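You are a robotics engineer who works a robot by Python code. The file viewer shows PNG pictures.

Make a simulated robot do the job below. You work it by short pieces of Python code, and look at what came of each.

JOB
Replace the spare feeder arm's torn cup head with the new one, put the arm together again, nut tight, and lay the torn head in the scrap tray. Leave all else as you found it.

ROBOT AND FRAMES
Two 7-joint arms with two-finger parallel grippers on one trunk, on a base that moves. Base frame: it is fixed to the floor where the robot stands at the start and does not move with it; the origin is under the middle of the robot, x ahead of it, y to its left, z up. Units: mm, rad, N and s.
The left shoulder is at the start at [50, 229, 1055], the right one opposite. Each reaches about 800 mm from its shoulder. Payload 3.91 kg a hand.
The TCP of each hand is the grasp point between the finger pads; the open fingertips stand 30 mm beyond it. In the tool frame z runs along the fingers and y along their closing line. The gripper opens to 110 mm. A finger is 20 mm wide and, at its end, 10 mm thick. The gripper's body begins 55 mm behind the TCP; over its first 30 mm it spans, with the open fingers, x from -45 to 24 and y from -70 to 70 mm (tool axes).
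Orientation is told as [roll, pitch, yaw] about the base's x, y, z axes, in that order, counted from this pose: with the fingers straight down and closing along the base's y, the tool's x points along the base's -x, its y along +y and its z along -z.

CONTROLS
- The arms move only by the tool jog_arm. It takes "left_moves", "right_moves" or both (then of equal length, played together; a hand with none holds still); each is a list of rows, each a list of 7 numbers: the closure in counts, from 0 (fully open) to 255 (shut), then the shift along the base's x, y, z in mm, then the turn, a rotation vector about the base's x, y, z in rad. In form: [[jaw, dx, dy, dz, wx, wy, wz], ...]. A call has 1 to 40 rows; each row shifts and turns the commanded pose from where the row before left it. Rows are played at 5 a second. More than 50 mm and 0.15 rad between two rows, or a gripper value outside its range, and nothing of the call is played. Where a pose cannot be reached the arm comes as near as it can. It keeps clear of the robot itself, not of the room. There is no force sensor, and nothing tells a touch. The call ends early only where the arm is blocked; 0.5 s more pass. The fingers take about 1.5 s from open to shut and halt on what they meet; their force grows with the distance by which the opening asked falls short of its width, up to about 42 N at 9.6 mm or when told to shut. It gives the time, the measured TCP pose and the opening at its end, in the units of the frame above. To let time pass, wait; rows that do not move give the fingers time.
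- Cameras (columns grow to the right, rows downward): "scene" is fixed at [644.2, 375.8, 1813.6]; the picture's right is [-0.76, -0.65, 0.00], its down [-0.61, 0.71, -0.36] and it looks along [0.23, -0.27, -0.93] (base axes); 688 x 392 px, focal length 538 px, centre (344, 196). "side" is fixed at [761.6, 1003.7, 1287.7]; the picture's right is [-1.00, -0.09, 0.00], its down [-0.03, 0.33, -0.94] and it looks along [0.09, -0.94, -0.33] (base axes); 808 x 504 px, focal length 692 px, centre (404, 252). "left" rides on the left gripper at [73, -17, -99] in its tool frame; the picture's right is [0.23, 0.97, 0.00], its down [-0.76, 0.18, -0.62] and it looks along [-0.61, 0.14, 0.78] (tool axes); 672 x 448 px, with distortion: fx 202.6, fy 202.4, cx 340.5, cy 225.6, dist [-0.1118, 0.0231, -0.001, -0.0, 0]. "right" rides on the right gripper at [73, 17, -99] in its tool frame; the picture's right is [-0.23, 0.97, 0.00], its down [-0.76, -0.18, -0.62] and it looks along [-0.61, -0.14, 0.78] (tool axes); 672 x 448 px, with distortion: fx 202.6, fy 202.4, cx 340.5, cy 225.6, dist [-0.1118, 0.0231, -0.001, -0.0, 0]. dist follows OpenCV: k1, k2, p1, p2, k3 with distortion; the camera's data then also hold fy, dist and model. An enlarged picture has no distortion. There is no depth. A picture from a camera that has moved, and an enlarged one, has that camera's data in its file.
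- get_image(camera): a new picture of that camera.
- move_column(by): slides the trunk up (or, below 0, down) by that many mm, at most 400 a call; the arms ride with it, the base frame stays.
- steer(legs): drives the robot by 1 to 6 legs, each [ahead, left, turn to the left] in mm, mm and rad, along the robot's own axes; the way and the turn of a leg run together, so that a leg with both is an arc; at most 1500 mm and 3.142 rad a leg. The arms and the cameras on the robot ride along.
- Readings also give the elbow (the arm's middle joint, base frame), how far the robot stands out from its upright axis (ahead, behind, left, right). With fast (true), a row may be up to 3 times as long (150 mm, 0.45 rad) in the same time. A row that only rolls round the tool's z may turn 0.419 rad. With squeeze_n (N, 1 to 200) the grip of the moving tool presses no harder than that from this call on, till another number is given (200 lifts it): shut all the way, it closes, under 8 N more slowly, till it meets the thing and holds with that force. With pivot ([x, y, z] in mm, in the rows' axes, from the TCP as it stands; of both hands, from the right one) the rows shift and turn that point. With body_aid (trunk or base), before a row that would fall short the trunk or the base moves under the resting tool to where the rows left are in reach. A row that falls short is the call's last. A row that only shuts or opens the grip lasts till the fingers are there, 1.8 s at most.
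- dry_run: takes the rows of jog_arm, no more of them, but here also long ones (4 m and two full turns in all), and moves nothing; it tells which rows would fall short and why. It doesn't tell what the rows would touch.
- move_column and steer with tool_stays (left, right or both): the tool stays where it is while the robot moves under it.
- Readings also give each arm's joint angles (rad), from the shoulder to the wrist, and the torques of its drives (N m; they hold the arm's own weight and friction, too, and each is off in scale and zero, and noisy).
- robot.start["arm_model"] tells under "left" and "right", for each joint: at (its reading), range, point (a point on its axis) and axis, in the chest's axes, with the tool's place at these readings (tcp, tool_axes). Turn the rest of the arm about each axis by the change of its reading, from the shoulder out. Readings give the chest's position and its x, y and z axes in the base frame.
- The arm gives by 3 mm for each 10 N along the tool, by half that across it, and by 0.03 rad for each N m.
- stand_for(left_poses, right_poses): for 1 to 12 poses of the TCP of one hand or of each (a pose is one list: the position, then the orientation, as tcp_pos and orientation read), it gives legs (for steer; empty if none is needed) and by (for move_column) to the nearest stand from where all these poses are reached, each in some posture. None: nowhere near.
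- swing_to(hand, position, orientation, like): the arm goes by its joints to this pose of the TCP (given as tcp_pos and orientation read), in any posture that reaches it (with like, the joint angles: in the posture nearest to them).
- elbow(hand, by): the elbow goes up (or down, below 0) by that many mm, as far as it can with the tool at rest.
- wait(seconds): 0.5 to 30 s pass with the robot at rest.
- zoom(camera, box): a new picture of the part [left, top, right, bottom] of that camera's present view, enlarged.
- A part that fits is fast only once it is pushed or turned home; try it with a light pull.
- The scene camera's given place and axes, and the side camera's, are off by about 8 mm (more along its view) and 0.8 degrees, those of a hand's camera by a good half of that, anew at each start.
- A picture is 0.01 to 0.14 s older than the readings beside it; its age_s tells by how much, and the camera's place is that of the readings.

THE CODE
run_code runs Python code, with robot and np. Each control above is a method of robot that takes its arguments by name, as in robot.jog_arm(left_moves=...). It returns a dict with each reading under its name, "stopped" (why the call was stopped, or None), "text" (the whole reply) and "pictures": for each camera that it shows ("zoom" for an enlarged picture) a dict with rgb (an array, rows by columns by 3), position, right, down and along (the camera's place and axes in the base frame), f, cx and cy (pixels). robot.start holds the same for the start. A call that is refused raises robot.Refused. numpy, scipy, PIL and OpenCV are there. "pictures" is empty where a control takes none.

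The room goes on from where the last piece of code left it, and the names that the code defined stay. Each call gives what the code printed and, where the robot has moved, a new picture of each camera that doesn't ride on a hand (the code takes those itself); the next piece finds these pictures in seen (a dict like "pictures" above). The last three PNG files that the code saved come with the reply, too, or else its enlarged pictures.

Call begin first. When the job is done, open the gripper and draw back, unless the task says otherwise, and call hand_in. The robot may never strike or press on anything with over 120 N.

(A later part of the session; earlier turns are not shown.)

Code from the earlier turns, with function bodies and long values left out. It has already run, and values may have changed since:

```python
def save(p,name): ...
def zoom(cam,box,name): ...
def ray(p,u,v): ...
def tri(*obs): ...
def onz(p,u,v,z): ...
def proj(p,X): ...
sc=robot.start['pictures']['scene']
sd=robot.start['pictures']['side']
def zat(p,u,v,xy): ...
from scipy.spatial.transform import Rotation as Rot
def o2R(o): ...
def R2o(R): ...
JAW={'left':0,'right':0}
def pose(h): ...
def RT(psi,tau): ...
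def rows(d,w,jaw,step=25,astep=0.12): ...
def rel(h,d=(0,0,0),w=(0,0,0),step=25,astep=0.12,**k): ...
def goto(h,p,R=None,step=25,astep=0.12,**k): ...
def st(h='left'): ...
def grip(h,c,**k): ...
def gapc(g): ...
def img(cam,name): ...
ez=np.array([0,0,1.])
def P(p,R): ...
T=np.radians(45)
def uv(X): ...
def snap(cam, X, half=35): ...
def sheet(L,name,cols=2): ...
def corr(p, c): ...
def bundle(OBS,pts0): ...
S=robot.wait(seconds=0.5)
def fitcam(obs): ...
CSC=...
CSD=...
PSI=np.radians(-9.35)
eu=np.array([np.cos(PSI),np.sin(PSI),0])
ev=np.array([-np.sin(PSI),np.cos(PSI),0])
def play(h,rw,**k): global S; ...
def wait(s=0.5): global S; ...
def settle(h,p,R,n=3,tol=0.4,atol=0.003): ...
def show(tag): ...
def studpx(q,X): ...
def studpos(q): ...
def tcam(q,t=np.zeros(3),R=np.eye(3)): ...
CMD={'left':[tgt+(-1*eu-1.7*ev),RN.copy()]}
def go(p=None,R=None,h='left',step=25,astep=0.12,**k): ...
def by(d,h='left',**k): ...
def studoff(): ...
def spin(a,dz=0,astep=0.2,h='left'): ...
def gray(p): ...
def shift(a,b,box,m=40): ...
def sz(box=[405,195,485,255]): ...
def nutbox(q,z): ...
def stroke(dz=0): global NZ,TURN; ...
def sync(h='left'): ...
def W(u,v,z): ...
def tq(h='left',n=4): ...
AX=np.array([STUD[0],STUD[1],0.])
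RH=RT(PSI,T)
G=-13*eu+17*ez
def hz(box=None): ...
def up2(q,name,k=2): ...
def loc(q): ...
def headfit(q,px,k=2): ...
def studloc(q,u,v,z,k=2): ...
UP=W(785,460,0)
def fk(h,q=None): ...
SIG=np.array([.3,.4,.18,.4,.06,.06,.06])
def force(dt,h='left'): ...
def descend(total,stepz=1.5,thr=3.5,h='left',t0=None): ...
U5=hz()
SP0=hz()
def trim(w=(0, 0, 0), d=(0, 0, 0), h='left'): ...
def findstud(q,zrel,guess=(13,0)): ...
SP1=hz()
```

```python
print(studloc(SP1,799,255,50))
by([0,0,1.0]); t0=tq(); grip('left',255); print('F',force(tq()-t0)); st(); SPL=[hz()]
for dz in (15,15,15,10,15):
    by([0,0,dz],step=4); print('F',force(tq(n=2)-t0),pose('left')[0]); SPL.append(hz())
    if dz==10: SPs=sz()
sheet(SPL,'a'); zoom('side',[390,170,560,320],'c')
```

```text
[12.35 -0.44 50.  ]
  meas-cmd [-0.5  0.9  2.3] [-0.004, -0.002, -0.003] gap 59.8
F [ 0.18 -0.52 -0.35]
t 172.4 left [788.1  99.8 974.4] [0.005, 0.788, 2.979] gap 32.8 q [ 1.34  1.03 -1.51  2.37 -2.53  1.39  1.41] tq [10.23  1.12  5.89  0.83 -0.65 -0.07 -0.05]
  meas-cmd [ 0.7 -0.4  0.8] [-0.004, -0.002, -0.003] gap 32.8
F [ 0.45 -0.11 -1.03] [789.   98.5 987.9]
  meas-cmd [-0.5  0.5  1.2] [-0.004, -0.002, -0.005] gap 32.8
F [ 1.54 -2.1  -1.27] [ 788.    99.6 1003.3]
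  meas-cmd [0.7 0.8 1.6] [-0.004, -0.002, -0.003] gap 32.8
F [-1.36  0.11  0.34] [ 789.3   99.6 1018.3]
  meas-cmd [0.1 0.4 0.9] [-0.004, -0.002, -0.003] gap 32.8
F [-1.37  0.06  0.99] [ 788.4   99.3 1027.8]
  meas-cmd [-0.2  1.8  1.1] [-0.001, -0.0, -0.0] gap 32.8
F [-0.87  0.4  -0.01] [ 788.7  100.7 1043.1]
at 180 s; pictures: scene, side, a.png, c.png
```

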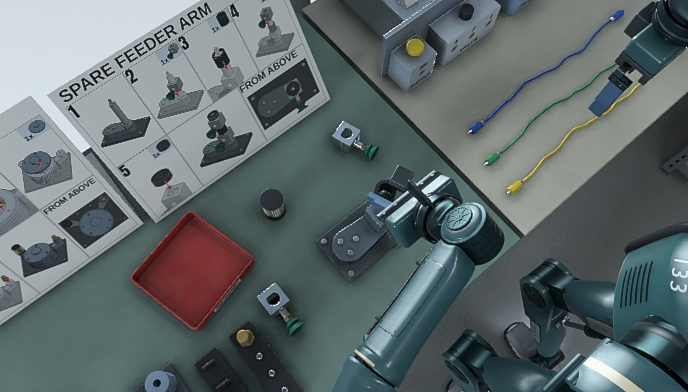

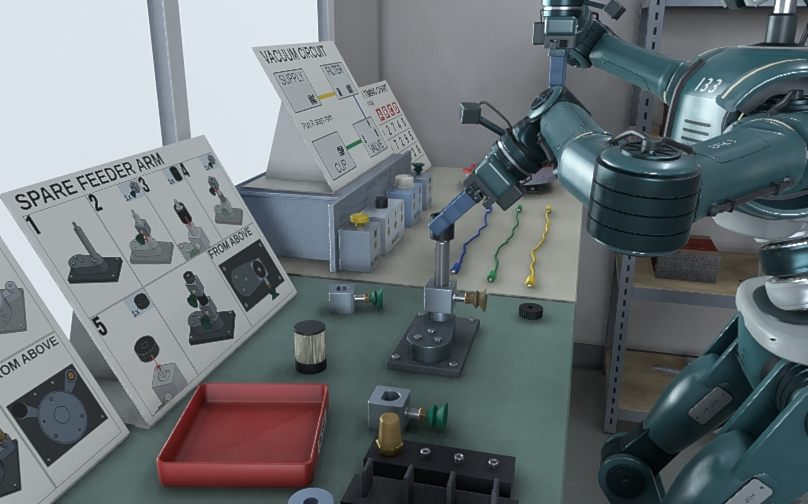

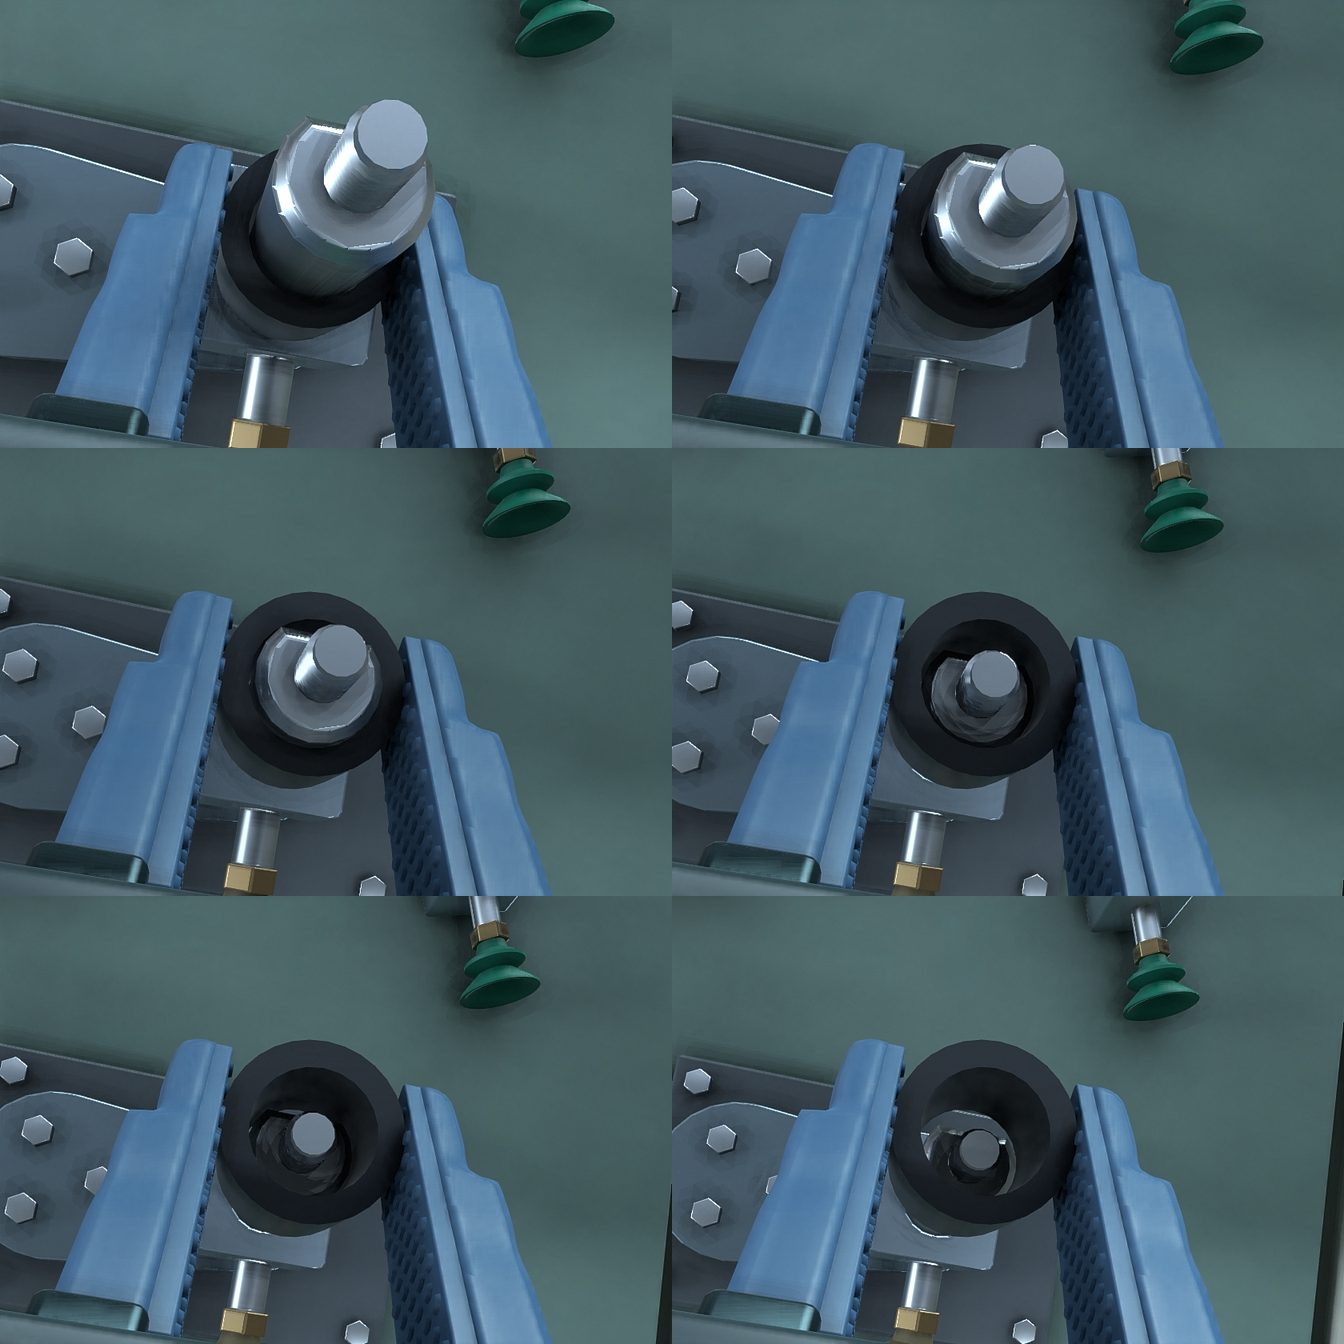

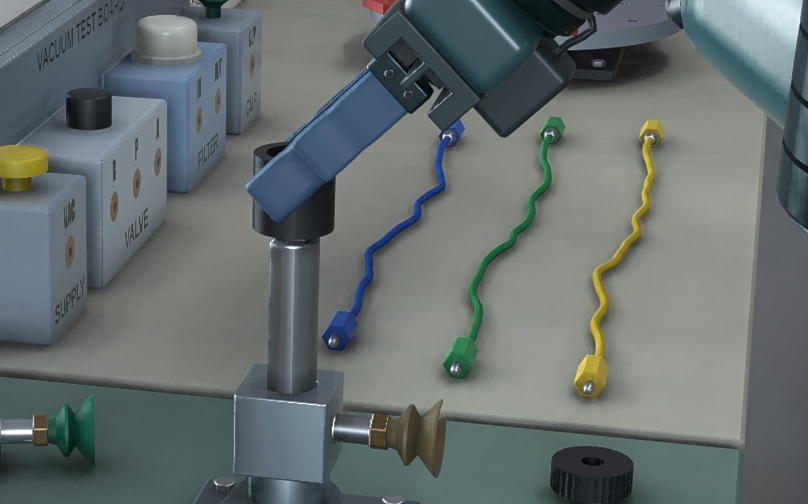

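```python
by([0,0,28]); SPP=W(722,385,0)
go(SPP+[0,0,1053]+G); go(SPP+[0,0,869+20]+G); by([0,0,-13],step=5); st()
print(descend(10)); by([0,0,0.7]); grip('left',gapc(54)); SPDOWN=pose('left'); SP5=hz()
save(SP5,'a.png')
```

```text
meas-cmd [-0.3  1.6  0.4] [-0.004, -0.0, -0.003] gap 32.8
  meas-cmd [-1.1  2.4  0.8] [-0.004, -0.002, -0.002] gap 32.8
  meas-cmd [-0.3  1.   0.5] [-0.004, -0.002, -0.002] gap 32.8
  meas-cmd [0.6 1.5 0.7] [-0.003, -0.003, -0.0] gap 32.8
t 185.6 left [763.  266.1 893.7] [0.004, 0.789, 2.981] gap 32.8 q [ 1.14  1.62 -1.68  2.34 -2.78  0.75  1.29] tq [ 4.85  2.9   5.29  1.41 -0.52 -0.16  0.01]
   z 892.8 F [-0.9  0.1  0.2]
   z 891.8 F [-0.5  0.2  0.3]
   z 891.1 F [-0.8  0.3  0.9]
   z 888.4 F [-0.4 -0.2 -0. ]
   z 886.2 F [ 1.3  0.4 -0.6]
   z 886.2 F [-0.   0.4  2.7]
   z 886.2 F [-0.6  0.7  5.1]
True
  meas-cmd [0.5 2.7 2.5] [-0.003, -0.002, -0.003] gap 32.8
at 195 s; pictures: scene, side, a.png
```

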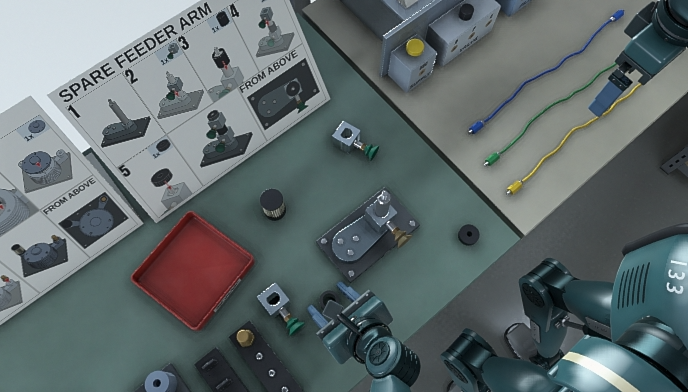

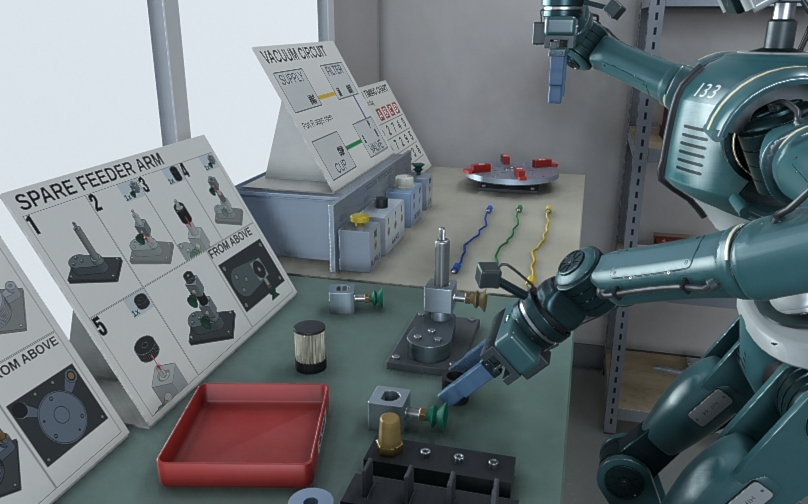

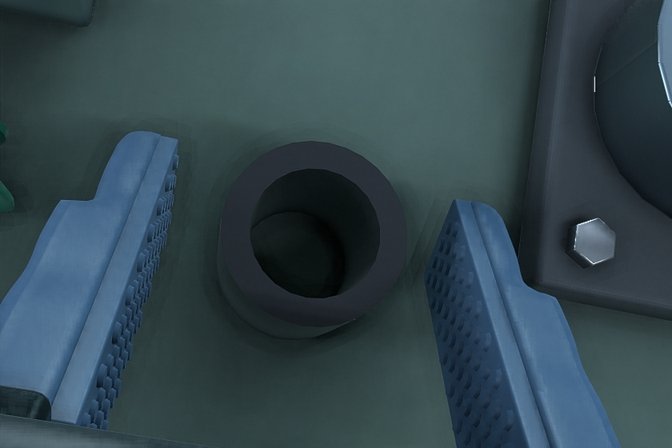

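```python
JAW['left']=gapc(54); by([0,0,40],step=10); JAW['left']=gapc(60)
go(SPP+[0,0,1050]+G); go(AX+[0,0,1050]+G); trim(w=[0.003,0.002,0.002],d=-1.5*ev); go(AX+[0,0,960]+G,step=15); go(AX+[0,0,919]+G,step=8); st()
BOXW=[255,100,480,250]
L0=hz(); L0w=hz(BOXW); up2(L0,'a'); zoom('side',[380,170,580,350],'c')
```

```text
meas-cmd [-0.5  1.7  0.7] [-0.003, -0.003, -0.004] gap 53.7
  meas-cmd [0.9 1.5 2.7] [-0.001, 0.001, -0.002] gap 59.8
  meas-cmd [0.6 0.8 2.7] [-0.001, 0.001, 0.0] gap 59.8
  trim meas-cmd [ 0.3 -0.1  3.3] [0.004, 0.002, -0.002]
  meas-cmd [ 1.6 -0.4  2.3] [0.004, 0.002, -0.001] gap 59.8
  meas-cmd [0.9 0.1 2.4] [0.004, 0.004, -0.001] gap 59.8
t 203.1 left [789.3  99.  938.4] [-0.005, 0.781, 2.974] gap 59.8 q [ 1.22  1.01 -1.52  2.33 -2.65  1.36  1.42] tq [ 9.85  1.01  5.53  1.76 -0.71 -0.16  0.03]
at 203 s; pictures: scene, side, a.png, c.png
```

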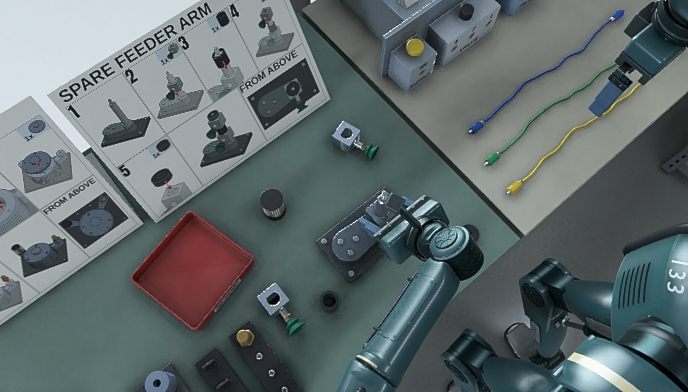

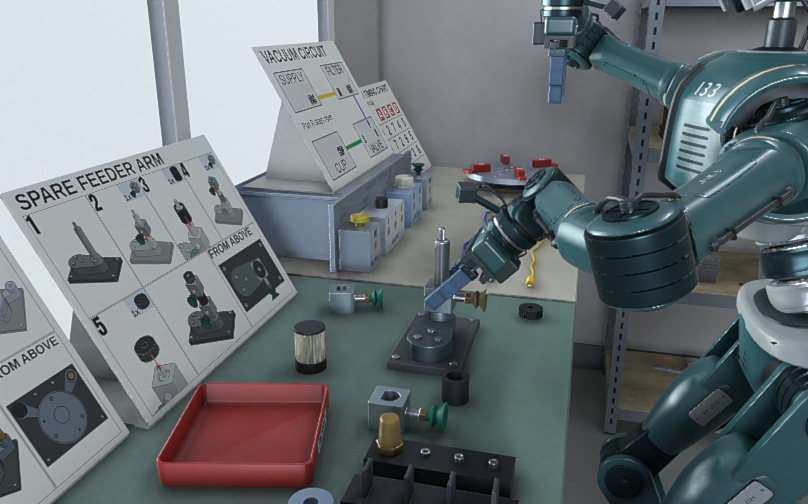

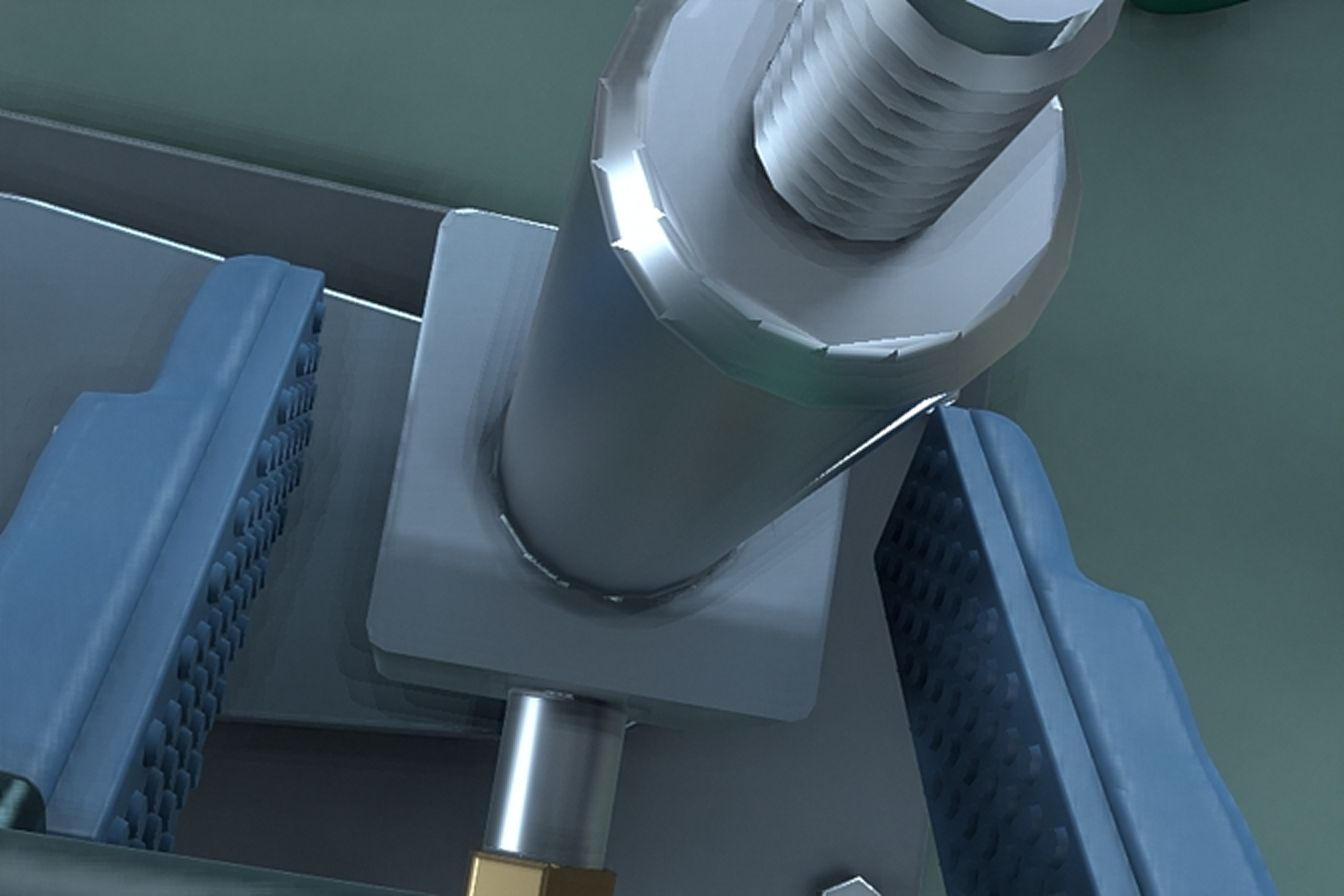

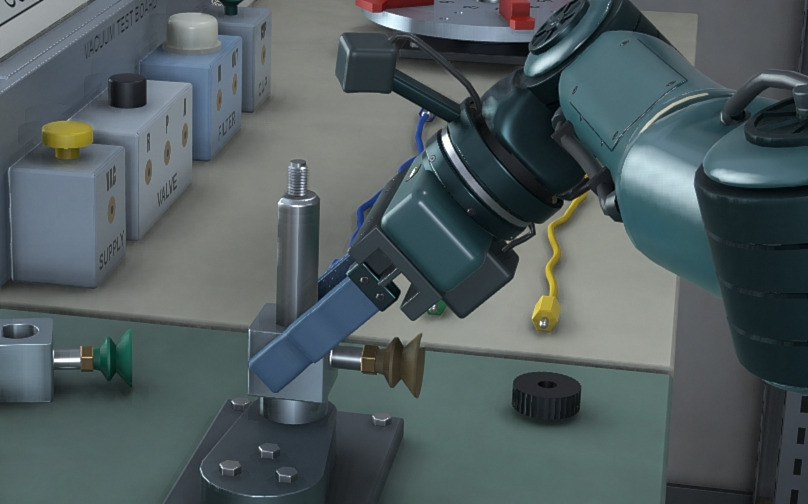

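```python
trim(d=0.6*ev); t0=tq(); grip('left',255); print('F',force(tq()-t0)); st(); LL=[hz()]
for dz in (15,25,25,25,18):
    by([0,0,dz],step=5); print('F',force(tq(n=2)-t0),pose('left')[0]); LL.append(hz())
LLs=sz()
sheet(LL,'a'); save(LLs,'b.png')
```

```text
trim meas-cmd [ 0.1 -0.5  3.1] [0.004, 0.002, -0.001]
F [-0.53  0.03  0.58]
t 207.9 left [788.7  98.3 939.2] [-0.005, 0.783, 2.974] gap 39.8 q [ 1.22  1.01 -1.52  2.33 -2.65  1.36  1.42] tq [10.16  1.03  5.96  1.45 -0.68 -0.05 -0.02]
  meas-cmd [ 0.6 -0.2  2.6] [0.004, 0.004, -0.002] gap 39.8
F [ 0.45 -0.11 -1.72] [789.   98.8 953.7]
  meas-cmd [-0.1  0.7  2.1] [0.002, 0.002, -0.002] gap 39.8
F [-0.57 -0.63 -0.59] [788.4  99.7 978.1]
  meas-cmd [0.6 0.3 1.4] [0.004, 0.004, -0.001] gap 39.8
F [-1.48  0.04 -0.09] [ 789.1   99.2 1002.4]
  meas-cmd [ 0.1 -0.9  3.6] [0.004, 0.004, -0.001] gap 39.8
F [-1.77  0.63  0.16] [ 788.5   98.1 1029.5]
  meas-cmd [0.6 0.3 3.4] [0.004, 0.004, -0.002] gap 39.8
F [-1.07  0.56 -0.72] [ 788.9   99.  1047.7]
at 216 s; pictures: scene, side, a.png, b.png
```

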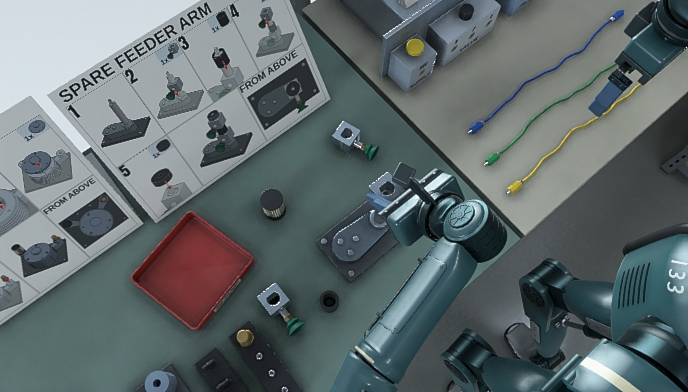

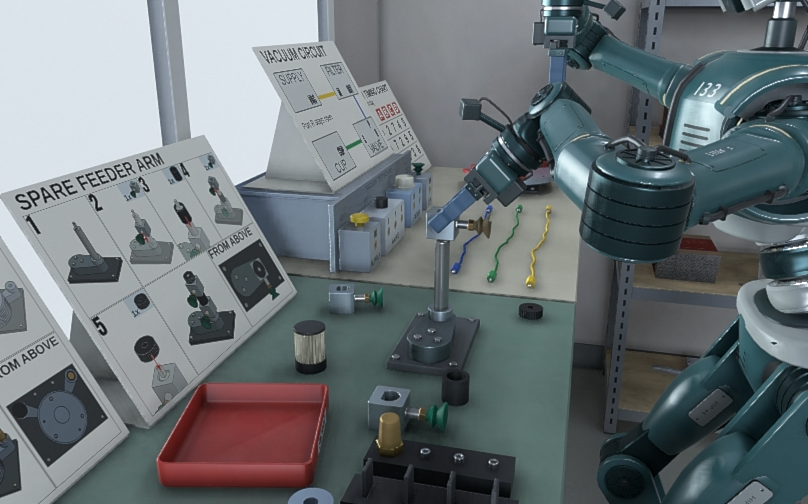

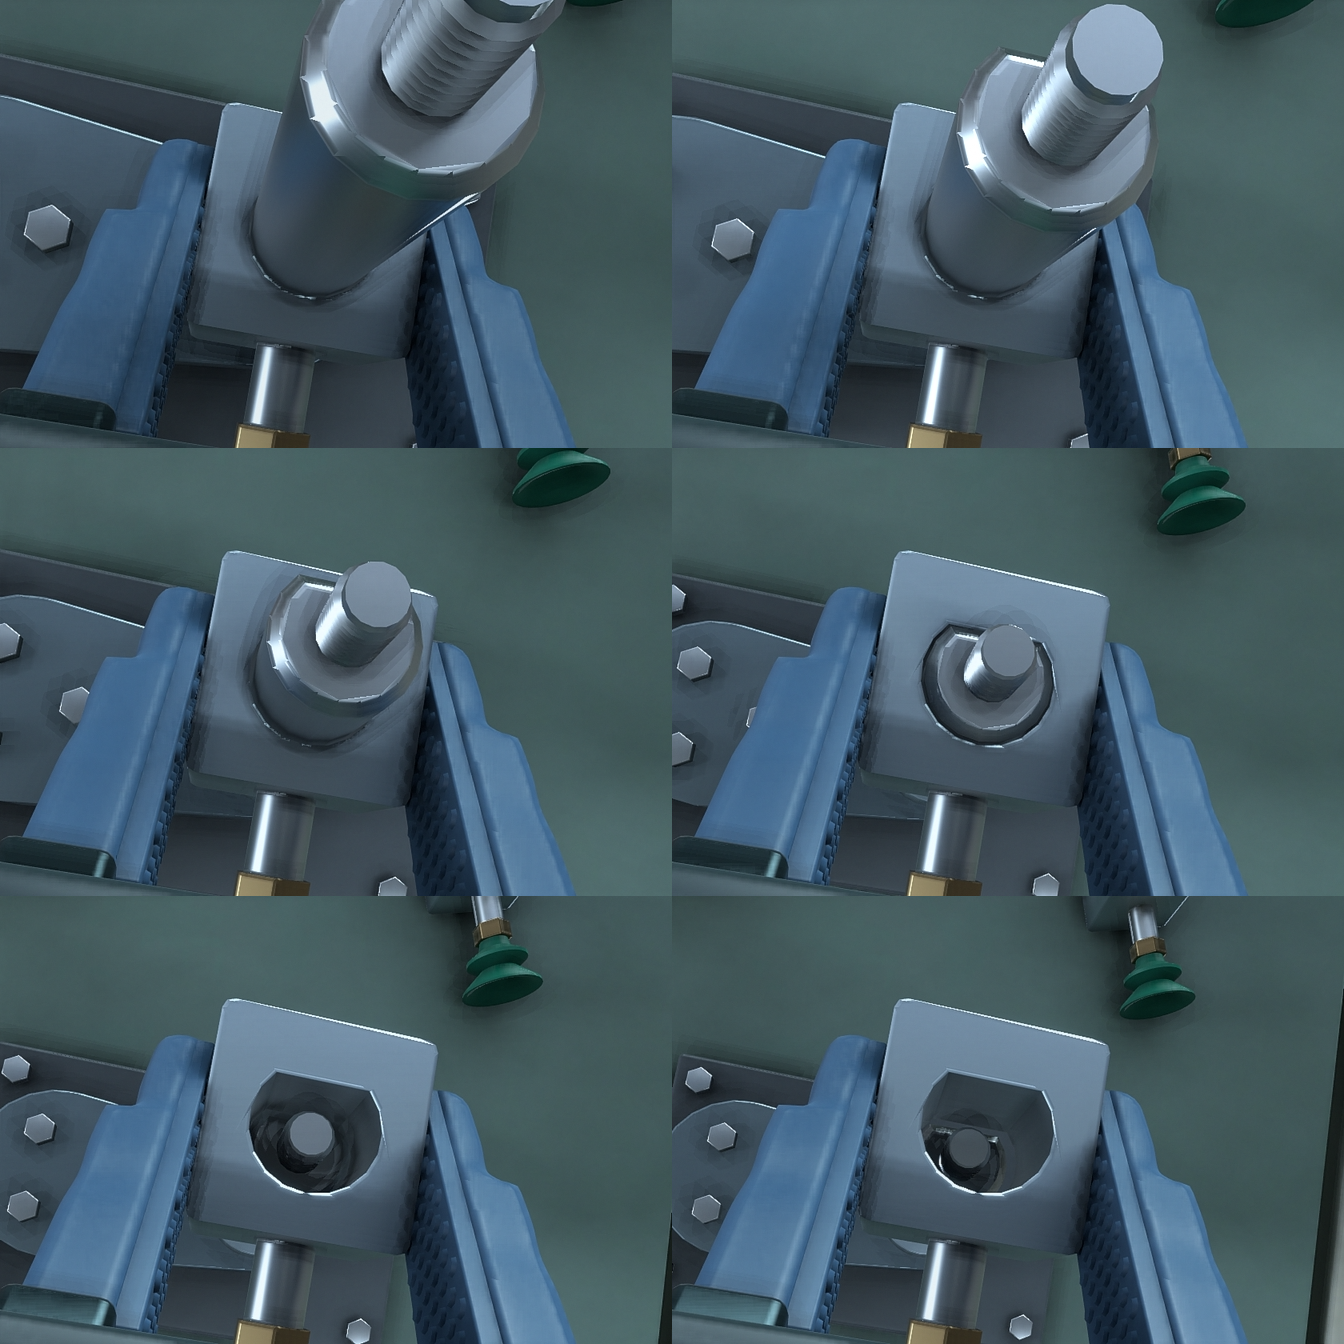

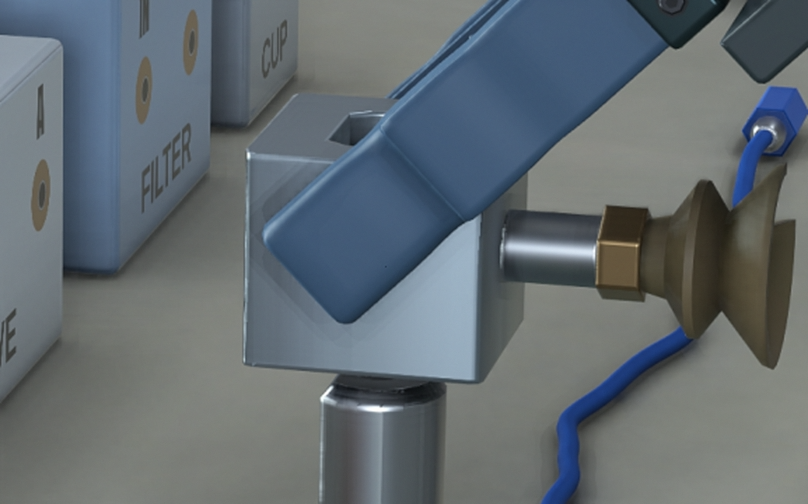

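```python
by([0,0,30])
csc,csd=corr(sc,CSC),corr(sd,CSD)
tr=[tri((csc,*a),(csd,*b))[0] for a,b in [((192,210),(198,384)),((256,262),(329,385)),((198,329),(313,463)),((131,279),(157,459))]]
print([uv(t) for t in tr], uv(np.mean(tr,0)))
TP=W(930,537,0)
go(W(800,400,1058)+G); go(TP+[0,0,1000]+G); st()
p=img('left','a')
```

```text
meas-cmd [-1.4  0.1  3.6] [0.002, 0.002, -0.002] gap 39.8
[array([1016.35,  478.5 ,  876.01]), array([860.51, 445.86, 879.65]), array([826.56, 590.89, 877.05]), array([972.23, 632.29, 882.99])] [918.91 536.89 878.93]
  meas-cmd [-1.  -0.5  2.7] [0.004, 0.002, -0.001] gap 39.8
  meas-cmd [-2.2  0.9  3. ] [0.002, 0.002, -0.002] gap 39.8
t 221.4 left [ 990.   382.1 1020. ] [-0.003, 0.783, 2.974] gap 39.8 q [ 1.36  1.24 -1.28  1.35 -1.75  0.86  0.13] tq [12.22  2.36  7.71  0.63 -0.22 -0.87  0.03]
at 221 s; pictures: scene, side, a.png
```

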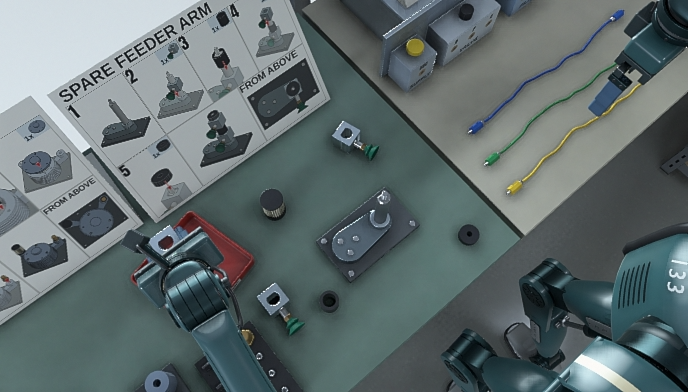

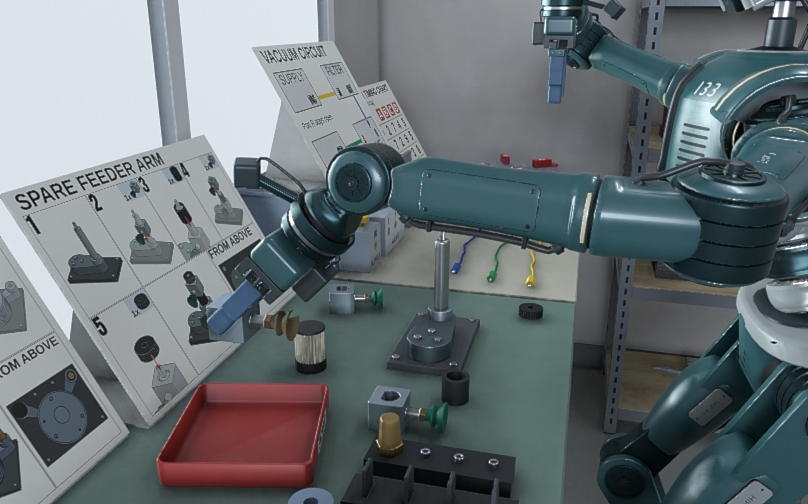

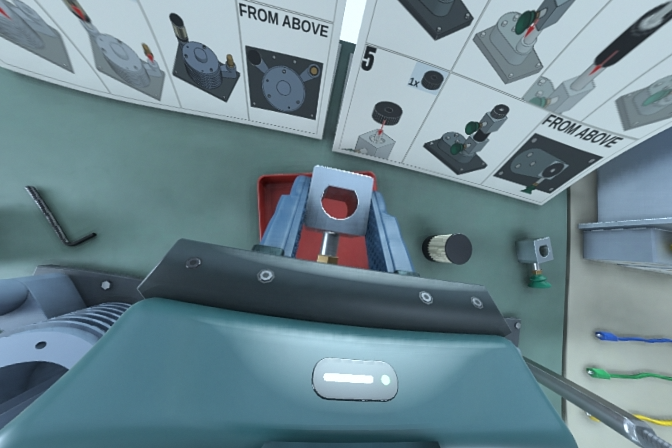

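```python
TP=W(940,540,0)
go(TP+[0,0,930]+G); go(TP+[0,0,881]+G,step=10); st(); save(snap('side',TP+[0,0,890],90),'a.png')
print(descend(15))
```

```text
meas-cmd [0.1 0.2 3.1] [0.002, 0.002, -0.002] gap 39.8
  meas-cmd [0.6 1.1 2.6] [0.002, 0.002, -0.002] gap 39.8
t 223.7 left [1003.2  383.2  900.6] [-0.003, 0.783, 2.974] gap 39.8 q [ 1.14  1.15 -1.33  1.2  -1.74  0.58  0.08] tq [13.4   4.    7.36  0.64 -0.11 -0.81 -0.08]
   z 899.4 F [-0.8 -0.4  0.4]
   z 897.5 F [-2.3 -0.6  1.9]
   z 895.6 F [-0.8 -0.3  0.2]
   z 895.4 F [ 0.2  0.  -0.2]
   z 893.4 F [-0.8 -0.7  0.5]
   z 893.3 F [-1.1 -0.1  2.4]
   z 893.2 F [-1.  -0.6  5. ]
True
at 232 s; pictures: scene, side, a.png
```

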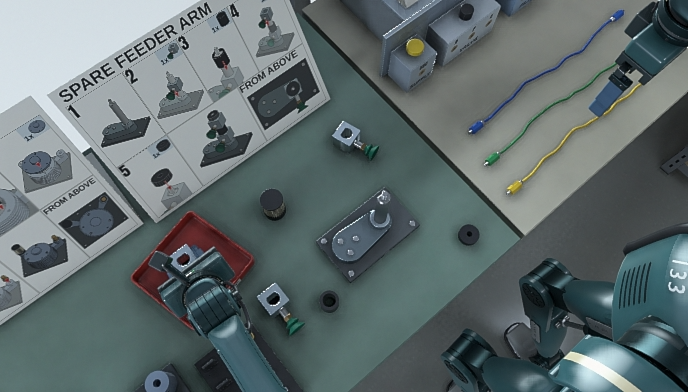

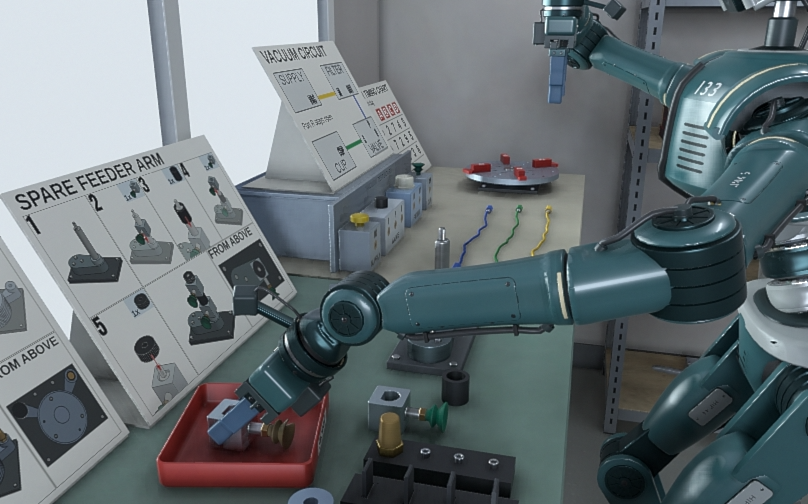

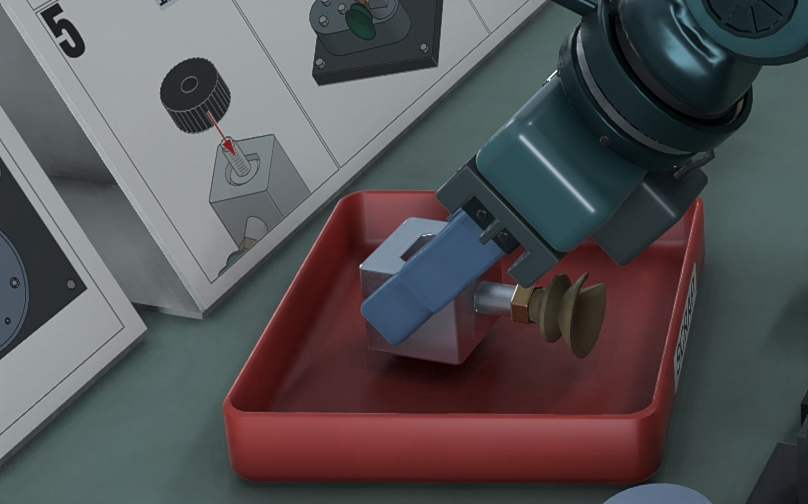

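```python
by([0,0,1.0]); grip('left',gapc(60)); by([0,0,50],step=10); go(TP+[0,0,1020]+G); go(W(790,470,1060)+G)
NH=np.array([962.4,2.1,0]); PSN=np.radians(7.9)
def Gof(psi): return -13*np.array([np.cos(psi),np.sin(psi),0])+18*ez
sync('right'); JAW['right']=gapc(62)
go(W(720,-80,1120),h='right')
spin(-np.pi,0,astep=0.35,h='right'); st('right')
p0,Rc=CMD['right']; p1=NH+Gof(PSN)+[0,0,980]
rw=rows(p1-p0,Rot.from_matrix(RT(PSN,T)@Rc.T).as_rotvec(),JAW['right'])+rows([0,0,-111],[0,0,0],JAW['right'])
print(robot.dry_run(right_moves=rw)['text'])
```

```text
meas-cmd [-1.4  0.5  4.8] [0.002, 0.002, -0.002] gap 39.8
  meas-cmd [-1.   0.1  3.9] [0.004, 0.001, -0.001] gap 59.6
  meas-cmd [-0.1  0.2  1.5] [0.004, 0.001, -0.001] gap 59.6
  meas-cmd [-0.7  1.5  1.6] [0.004, 0.001, -0.001] gap 59.6
  meas-cmd [-1.3 -0.7 -0.6] [-0.003, 0.002, -0.001] gap 62.5
  spin -3.14 meas-cmd [0.2 0.2 0.7] [-0.002, 0.003, -0.005] gap 62.5 q7 1.189 tq7 0.13
t 241.0 right [ 697.7 -195.8 1120.7] [0.005, -0.002, 2.977] gap 62.5 q [ 2.18  0.58 -1.83  1.83 -1.06  1.54  1.19] tq [15.57 -1.18  7.55 -2.63 -0.02  0.15  0.13]
every row is in reach
at 241 s; pictures: scene, side
```

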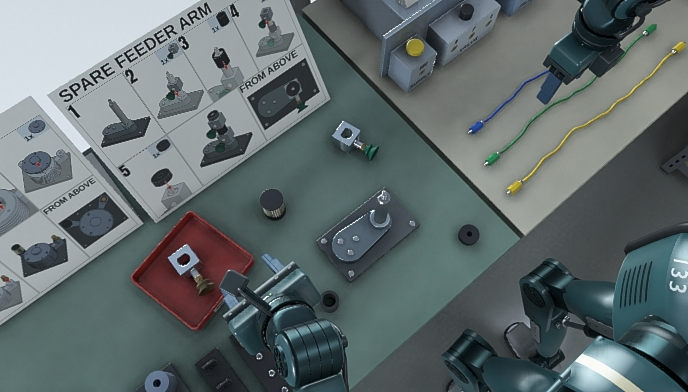

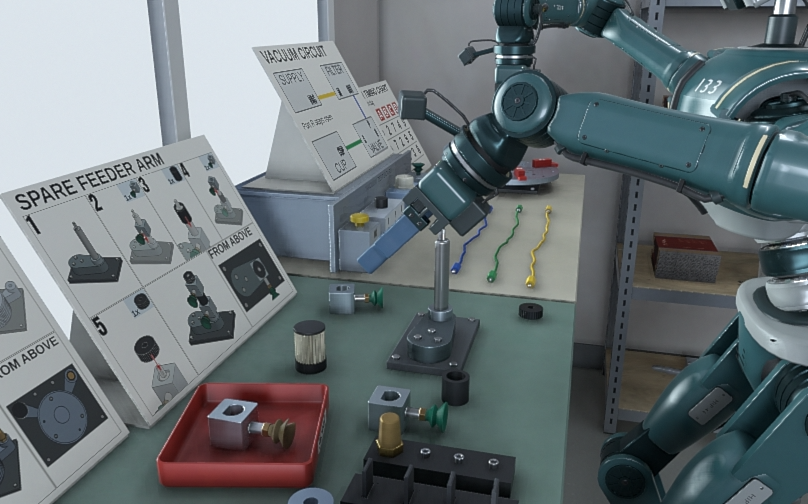

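```python
go(NH+Gof(PSN)+[0,0,1030],RT(PSN,T),h='right'); go(NH+Gof(PSN)+[0,0,915],h='right'); st('right')
p=img('right','b'); print(proj(p,[NH+[0,0,887]]))
BOXR=[240,140,420,260]
def hzr():
    q=robot.zoom(camera='right',box=BOXR)['pictures']['zoom']; q['tcp']=pose('right'); return q
N0=hzr(); up2(N0,'a'); print(S['right_elbow'])
```

```text
meas-cmd [0.5 0.6 1.1] [-0.003, 0.002, 0.001] gap 62.5
  meas-cmd [-0.3 -0.2  1. ] [-0.0, 0.002, 0.004] gap 62.5
t 245.6 right [949.2   0.2 934. ] [0.0, 0.783, -3.0] gap 62.5 q [ 1.67 -0.18 -2.11  1.03 -2.02  0.75  1.32] tq [21.25  1.4   5.84 -2.14 -0.28 -0.1   0.08]
[[348.97 213.12]]
[639.4, -231.2, 1181.1]
at 246 s; pictures: scene, side, b.png, a.png
```

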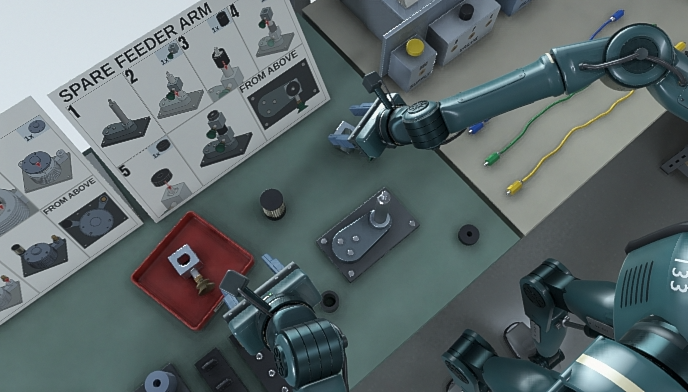

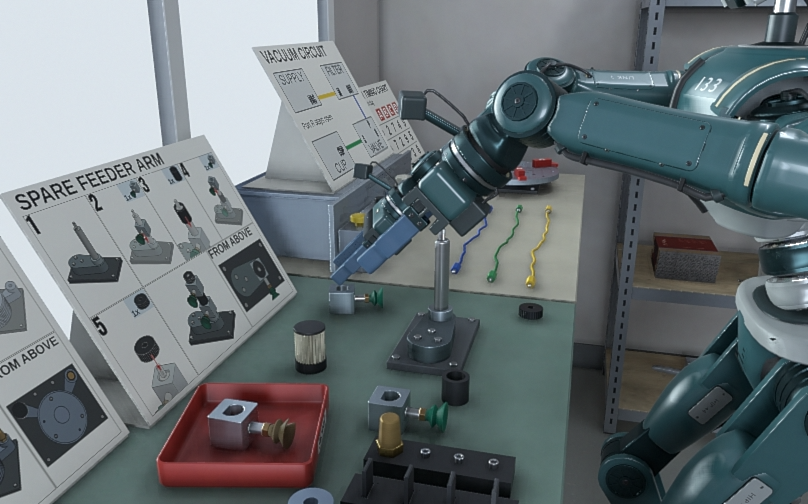

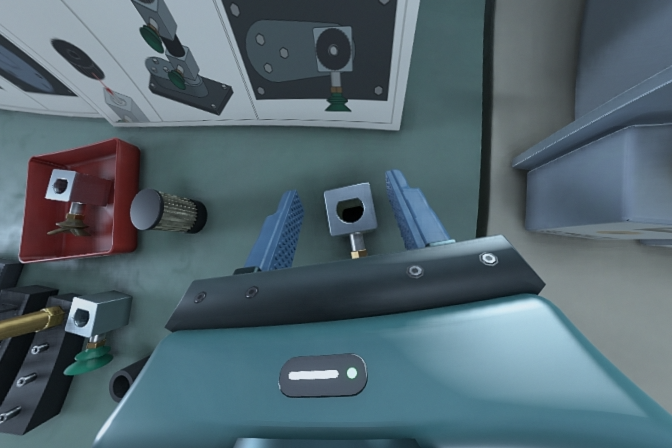

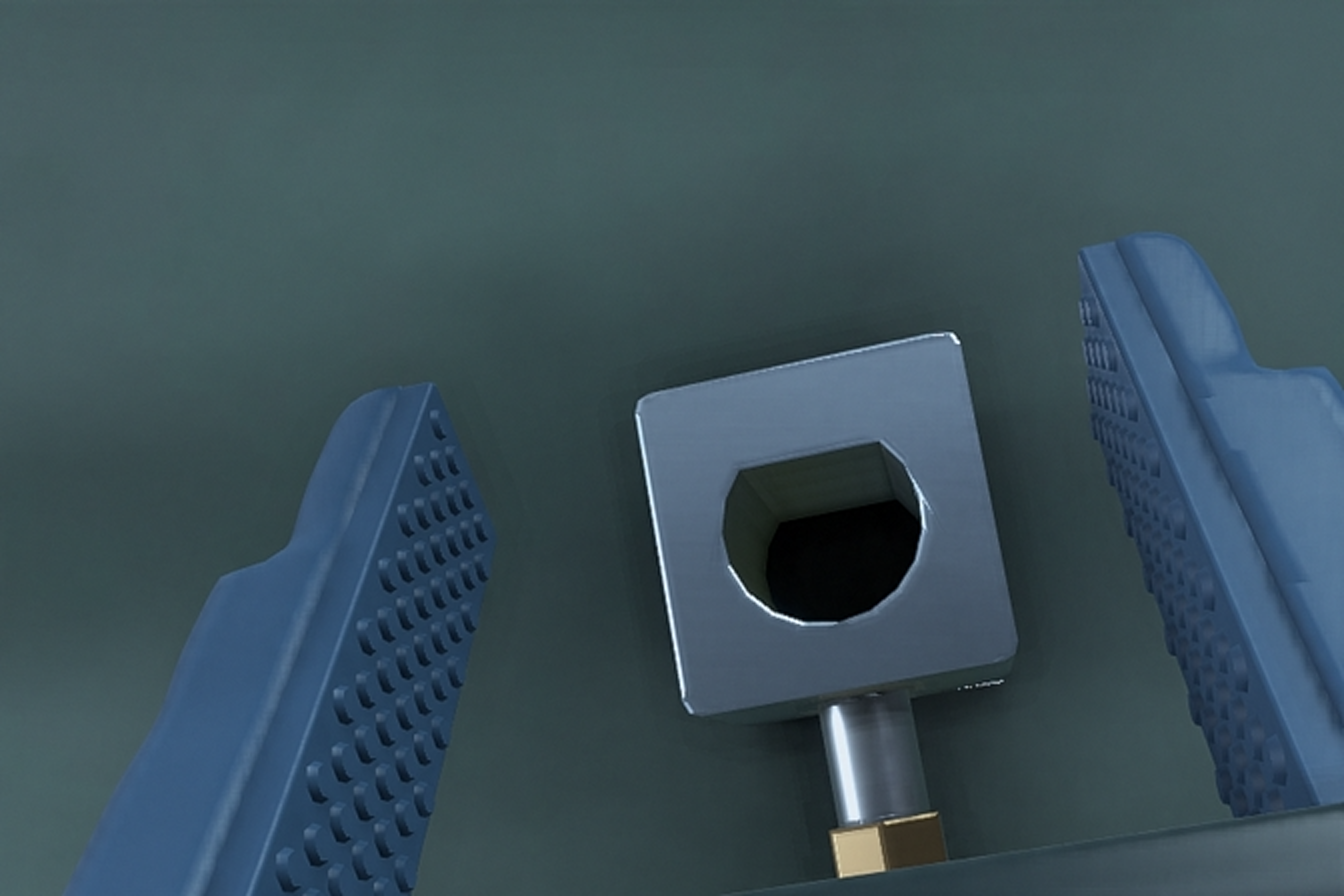

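```python
print([onz(N0,u/2,v/2,887) for u,v in [(633,398),(958,329),(1020,657),(685,718)]], np.mean([onz(N0,u/2,v/2,887) for u,v in [(633,398),(958,329),(1020,657),(685,718)]],0))
go(NH+Gof(PSN)+[0,0,870],h='right',step=10); st('right'); N1=hzr()
t0=tq('right'); grip('right',255); print(force(tq('right')-t0,'right')); st('right'); N2=hzr(); sheet([N1,N2],'a')
```

```text
[array([982.67,  23.94, 887.  ]), array([988.35, -15.88, 887.  ]), array([948.91, -21.46, 887.  ]), array([943.14,  18.22, 887.  ])] [965.77   1.2  887.  ]
  meas-cmd [-0.5 -0.6  2.1] [-0.0, 0.002, 0.004] gap 62.5
t 247.1 right [948.9  -0.2 890.1] [0.0, 0.783, -3.0] gap 62.5 q [ 1.54 -0.18 -2.05  0.97 -2.15  0.76  1.32] tq [20.79 -0.61  5.8  -2.06 -0.42 -0.27  0.21]
[ 0.53  0.12 -0.45]
t 251.6 right [949.2  -0.3 889.9] [0.002, 0.783, -3.0] gap 39.8 q [ 1.54 -0.18 -2.06  0.97 -2.15  0.76  1.32] tq [21.33  0.08  6.04 -1.87 -0.34 -0.15  0.23]
at 252 s; pictures: scene, side, a.png
```

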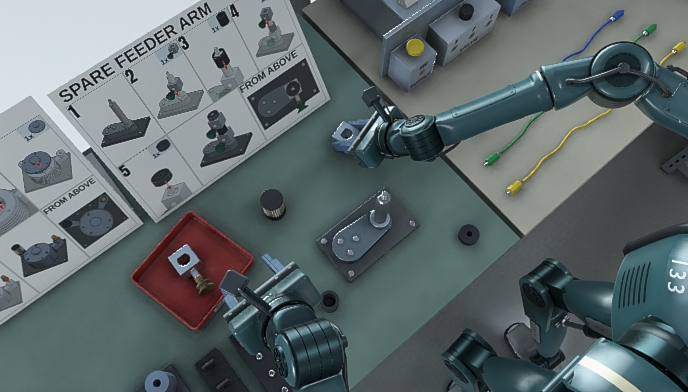

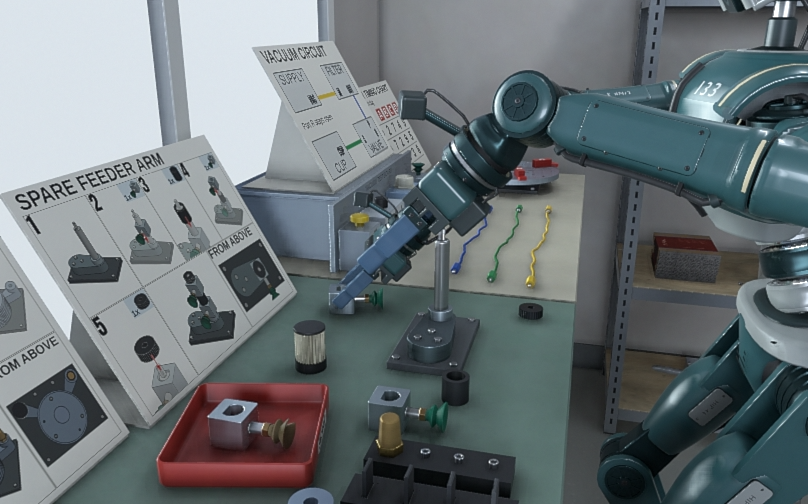

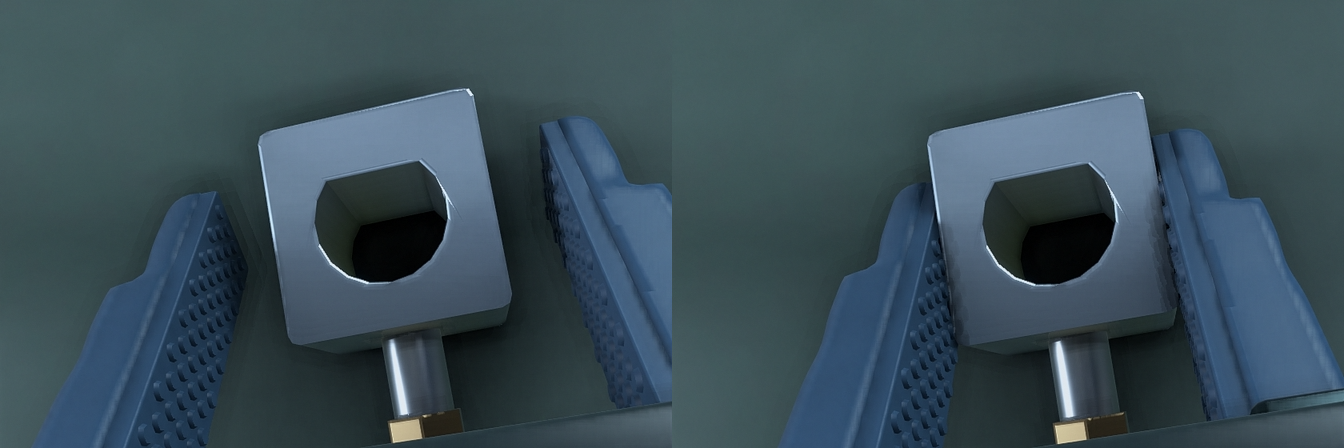

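```python
by([0,0,40],h='right',step=10); STG=W(780,90,0)
go(W(900,100,910)+Gof(PSI),RH,h='right'); go(STG+[0,0,910]+Gof(PSI),h='right'); go(STG+[0,0,875]+Gof(PSI),h='right',step=10); st('right')
print(descend(12,h='right')); by([0,0,1.0],h='right'); grip('right',gapc(62)); STGD=pose('right')
by([0,0,60],h='right',step=12); go(W(740,40,1060),h='right'); go(W(740,-130,1100),h='right'); st('right')
```

```text
meas-cmd [0.  1.  0.4] [-0.002, 0.002, 0.002] gap 39.8
  meas-cmd [ 0.5  0.1 -0.3] [0.002, 0.0, -0.001] gap 39.8
  meas-cmd [-0.8 -0.4  0.3] [0.002, 0.0, 0.001] gap 39.8
  meas-cmd [ 0.1 -0.6  0. ] [0.002, -0.003, -0.0] gap 39.8
t 256.8 right [771.4 -36.4 893. ] [-0.003, 0.788, 2.976] gap 39.8 q [ 1.71 -0.06 -2.11  1.79 -2.34  1.33  2.14] tq [17.53  2.26  7.24 -0.87 -0.52  0.6   0.1 ]
   z 892.2 F [ 0.2 -0.   0. ]
   z 889.4 F [-0.6 -0.1  0.5]
   z 889.8 F [-0.9  0.2  3.8]
True
  meas-cmd [-0.3 -0.   0.3] [0.002, -0.001, 0.003] gap 39.8
  meas-cmd [-0.3  1.1  2.4] [0.001, -0.001, 0.003] gap 61.9
  meas-cmd [ 0.1 -0.2 -2.7] [0.001, -0.001, 0.003] gap 61.9
  meas-cmd [-0.2  0.2 -0.1] [-0.0, -0.001, 0.003] gap 61.9
t 266.7 right [ 708.9 -248.3 1099.9] [0.0, 0.786, 2.981] gap 61.9 q [ 2.21  0.86 -1.9   2.4  -1.97  1.35  1.59] tq [12.49 -3.07  6.62 -2.62 -0.46  0.27  0.22]
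at 267 s; pictures: scene, side
```

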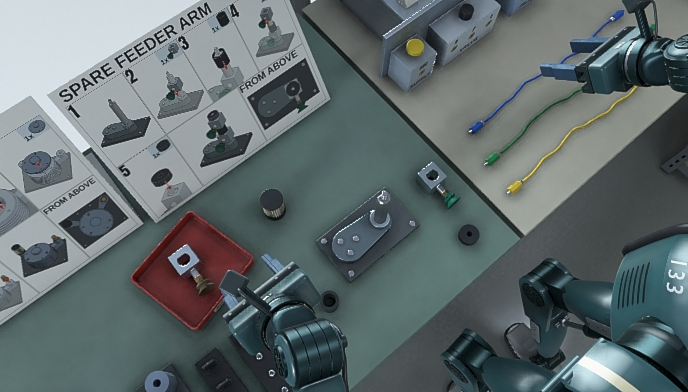

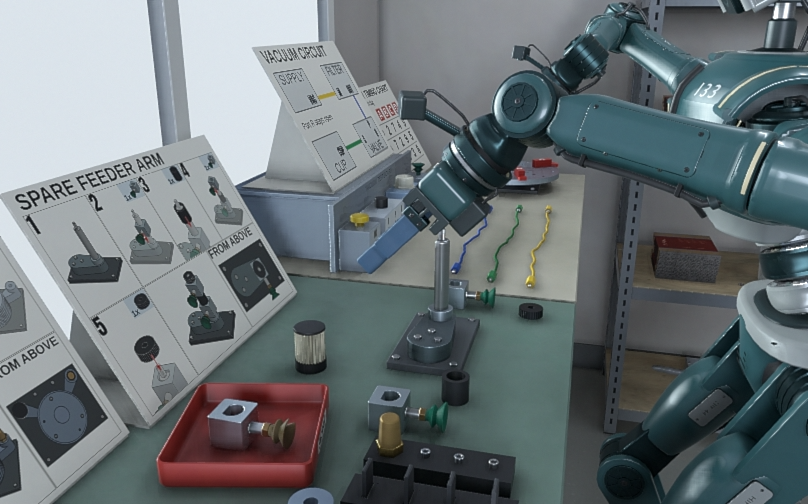

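```python
go(STG+[0,0,1060]+G); st()
print(robot.dry_run(left_moves=rows([0,0,-191],[0,0,0],JAW['left']))['text'])
go(STG+[0,0,915]+G); st(); print(uv(S['left_elbow']))
N3=hz(); up2(N3,'a')
```

```text
meas-cmd [-1.   1.   1.3] [0.005, 0.002, -0.0] gap 59.6
t 270.4 left [ 770.6  -34.7 1078.3] [-0.006, 0.783, 2.974] gap 59.6 q [ 1.55  0.48 -1.35  2.17 -2.27  1.79  1.53] tq [12.32 -0.53  6.45 -0.67 -0.65 -0.14 -0.1 ]
every row is in reach
  meas-cmd [-1.1  0.   1.6] [0.004, 0.001, 0.0] gap 59.6
t 272.1 left [770.4 -35.6 933.6] [-0.005, 0.784, 2.975] gap 59.6 q [ 1.31  0.5  -1.62  2.15 -2.64  1.62  1.64] tq [12.59 -0.14  5.98  1.54 -0.64 -0.09 -0.07]
[ 636.39  387.54 1082.7 ]
at 272 s; pictures: scene, side, a.png
```

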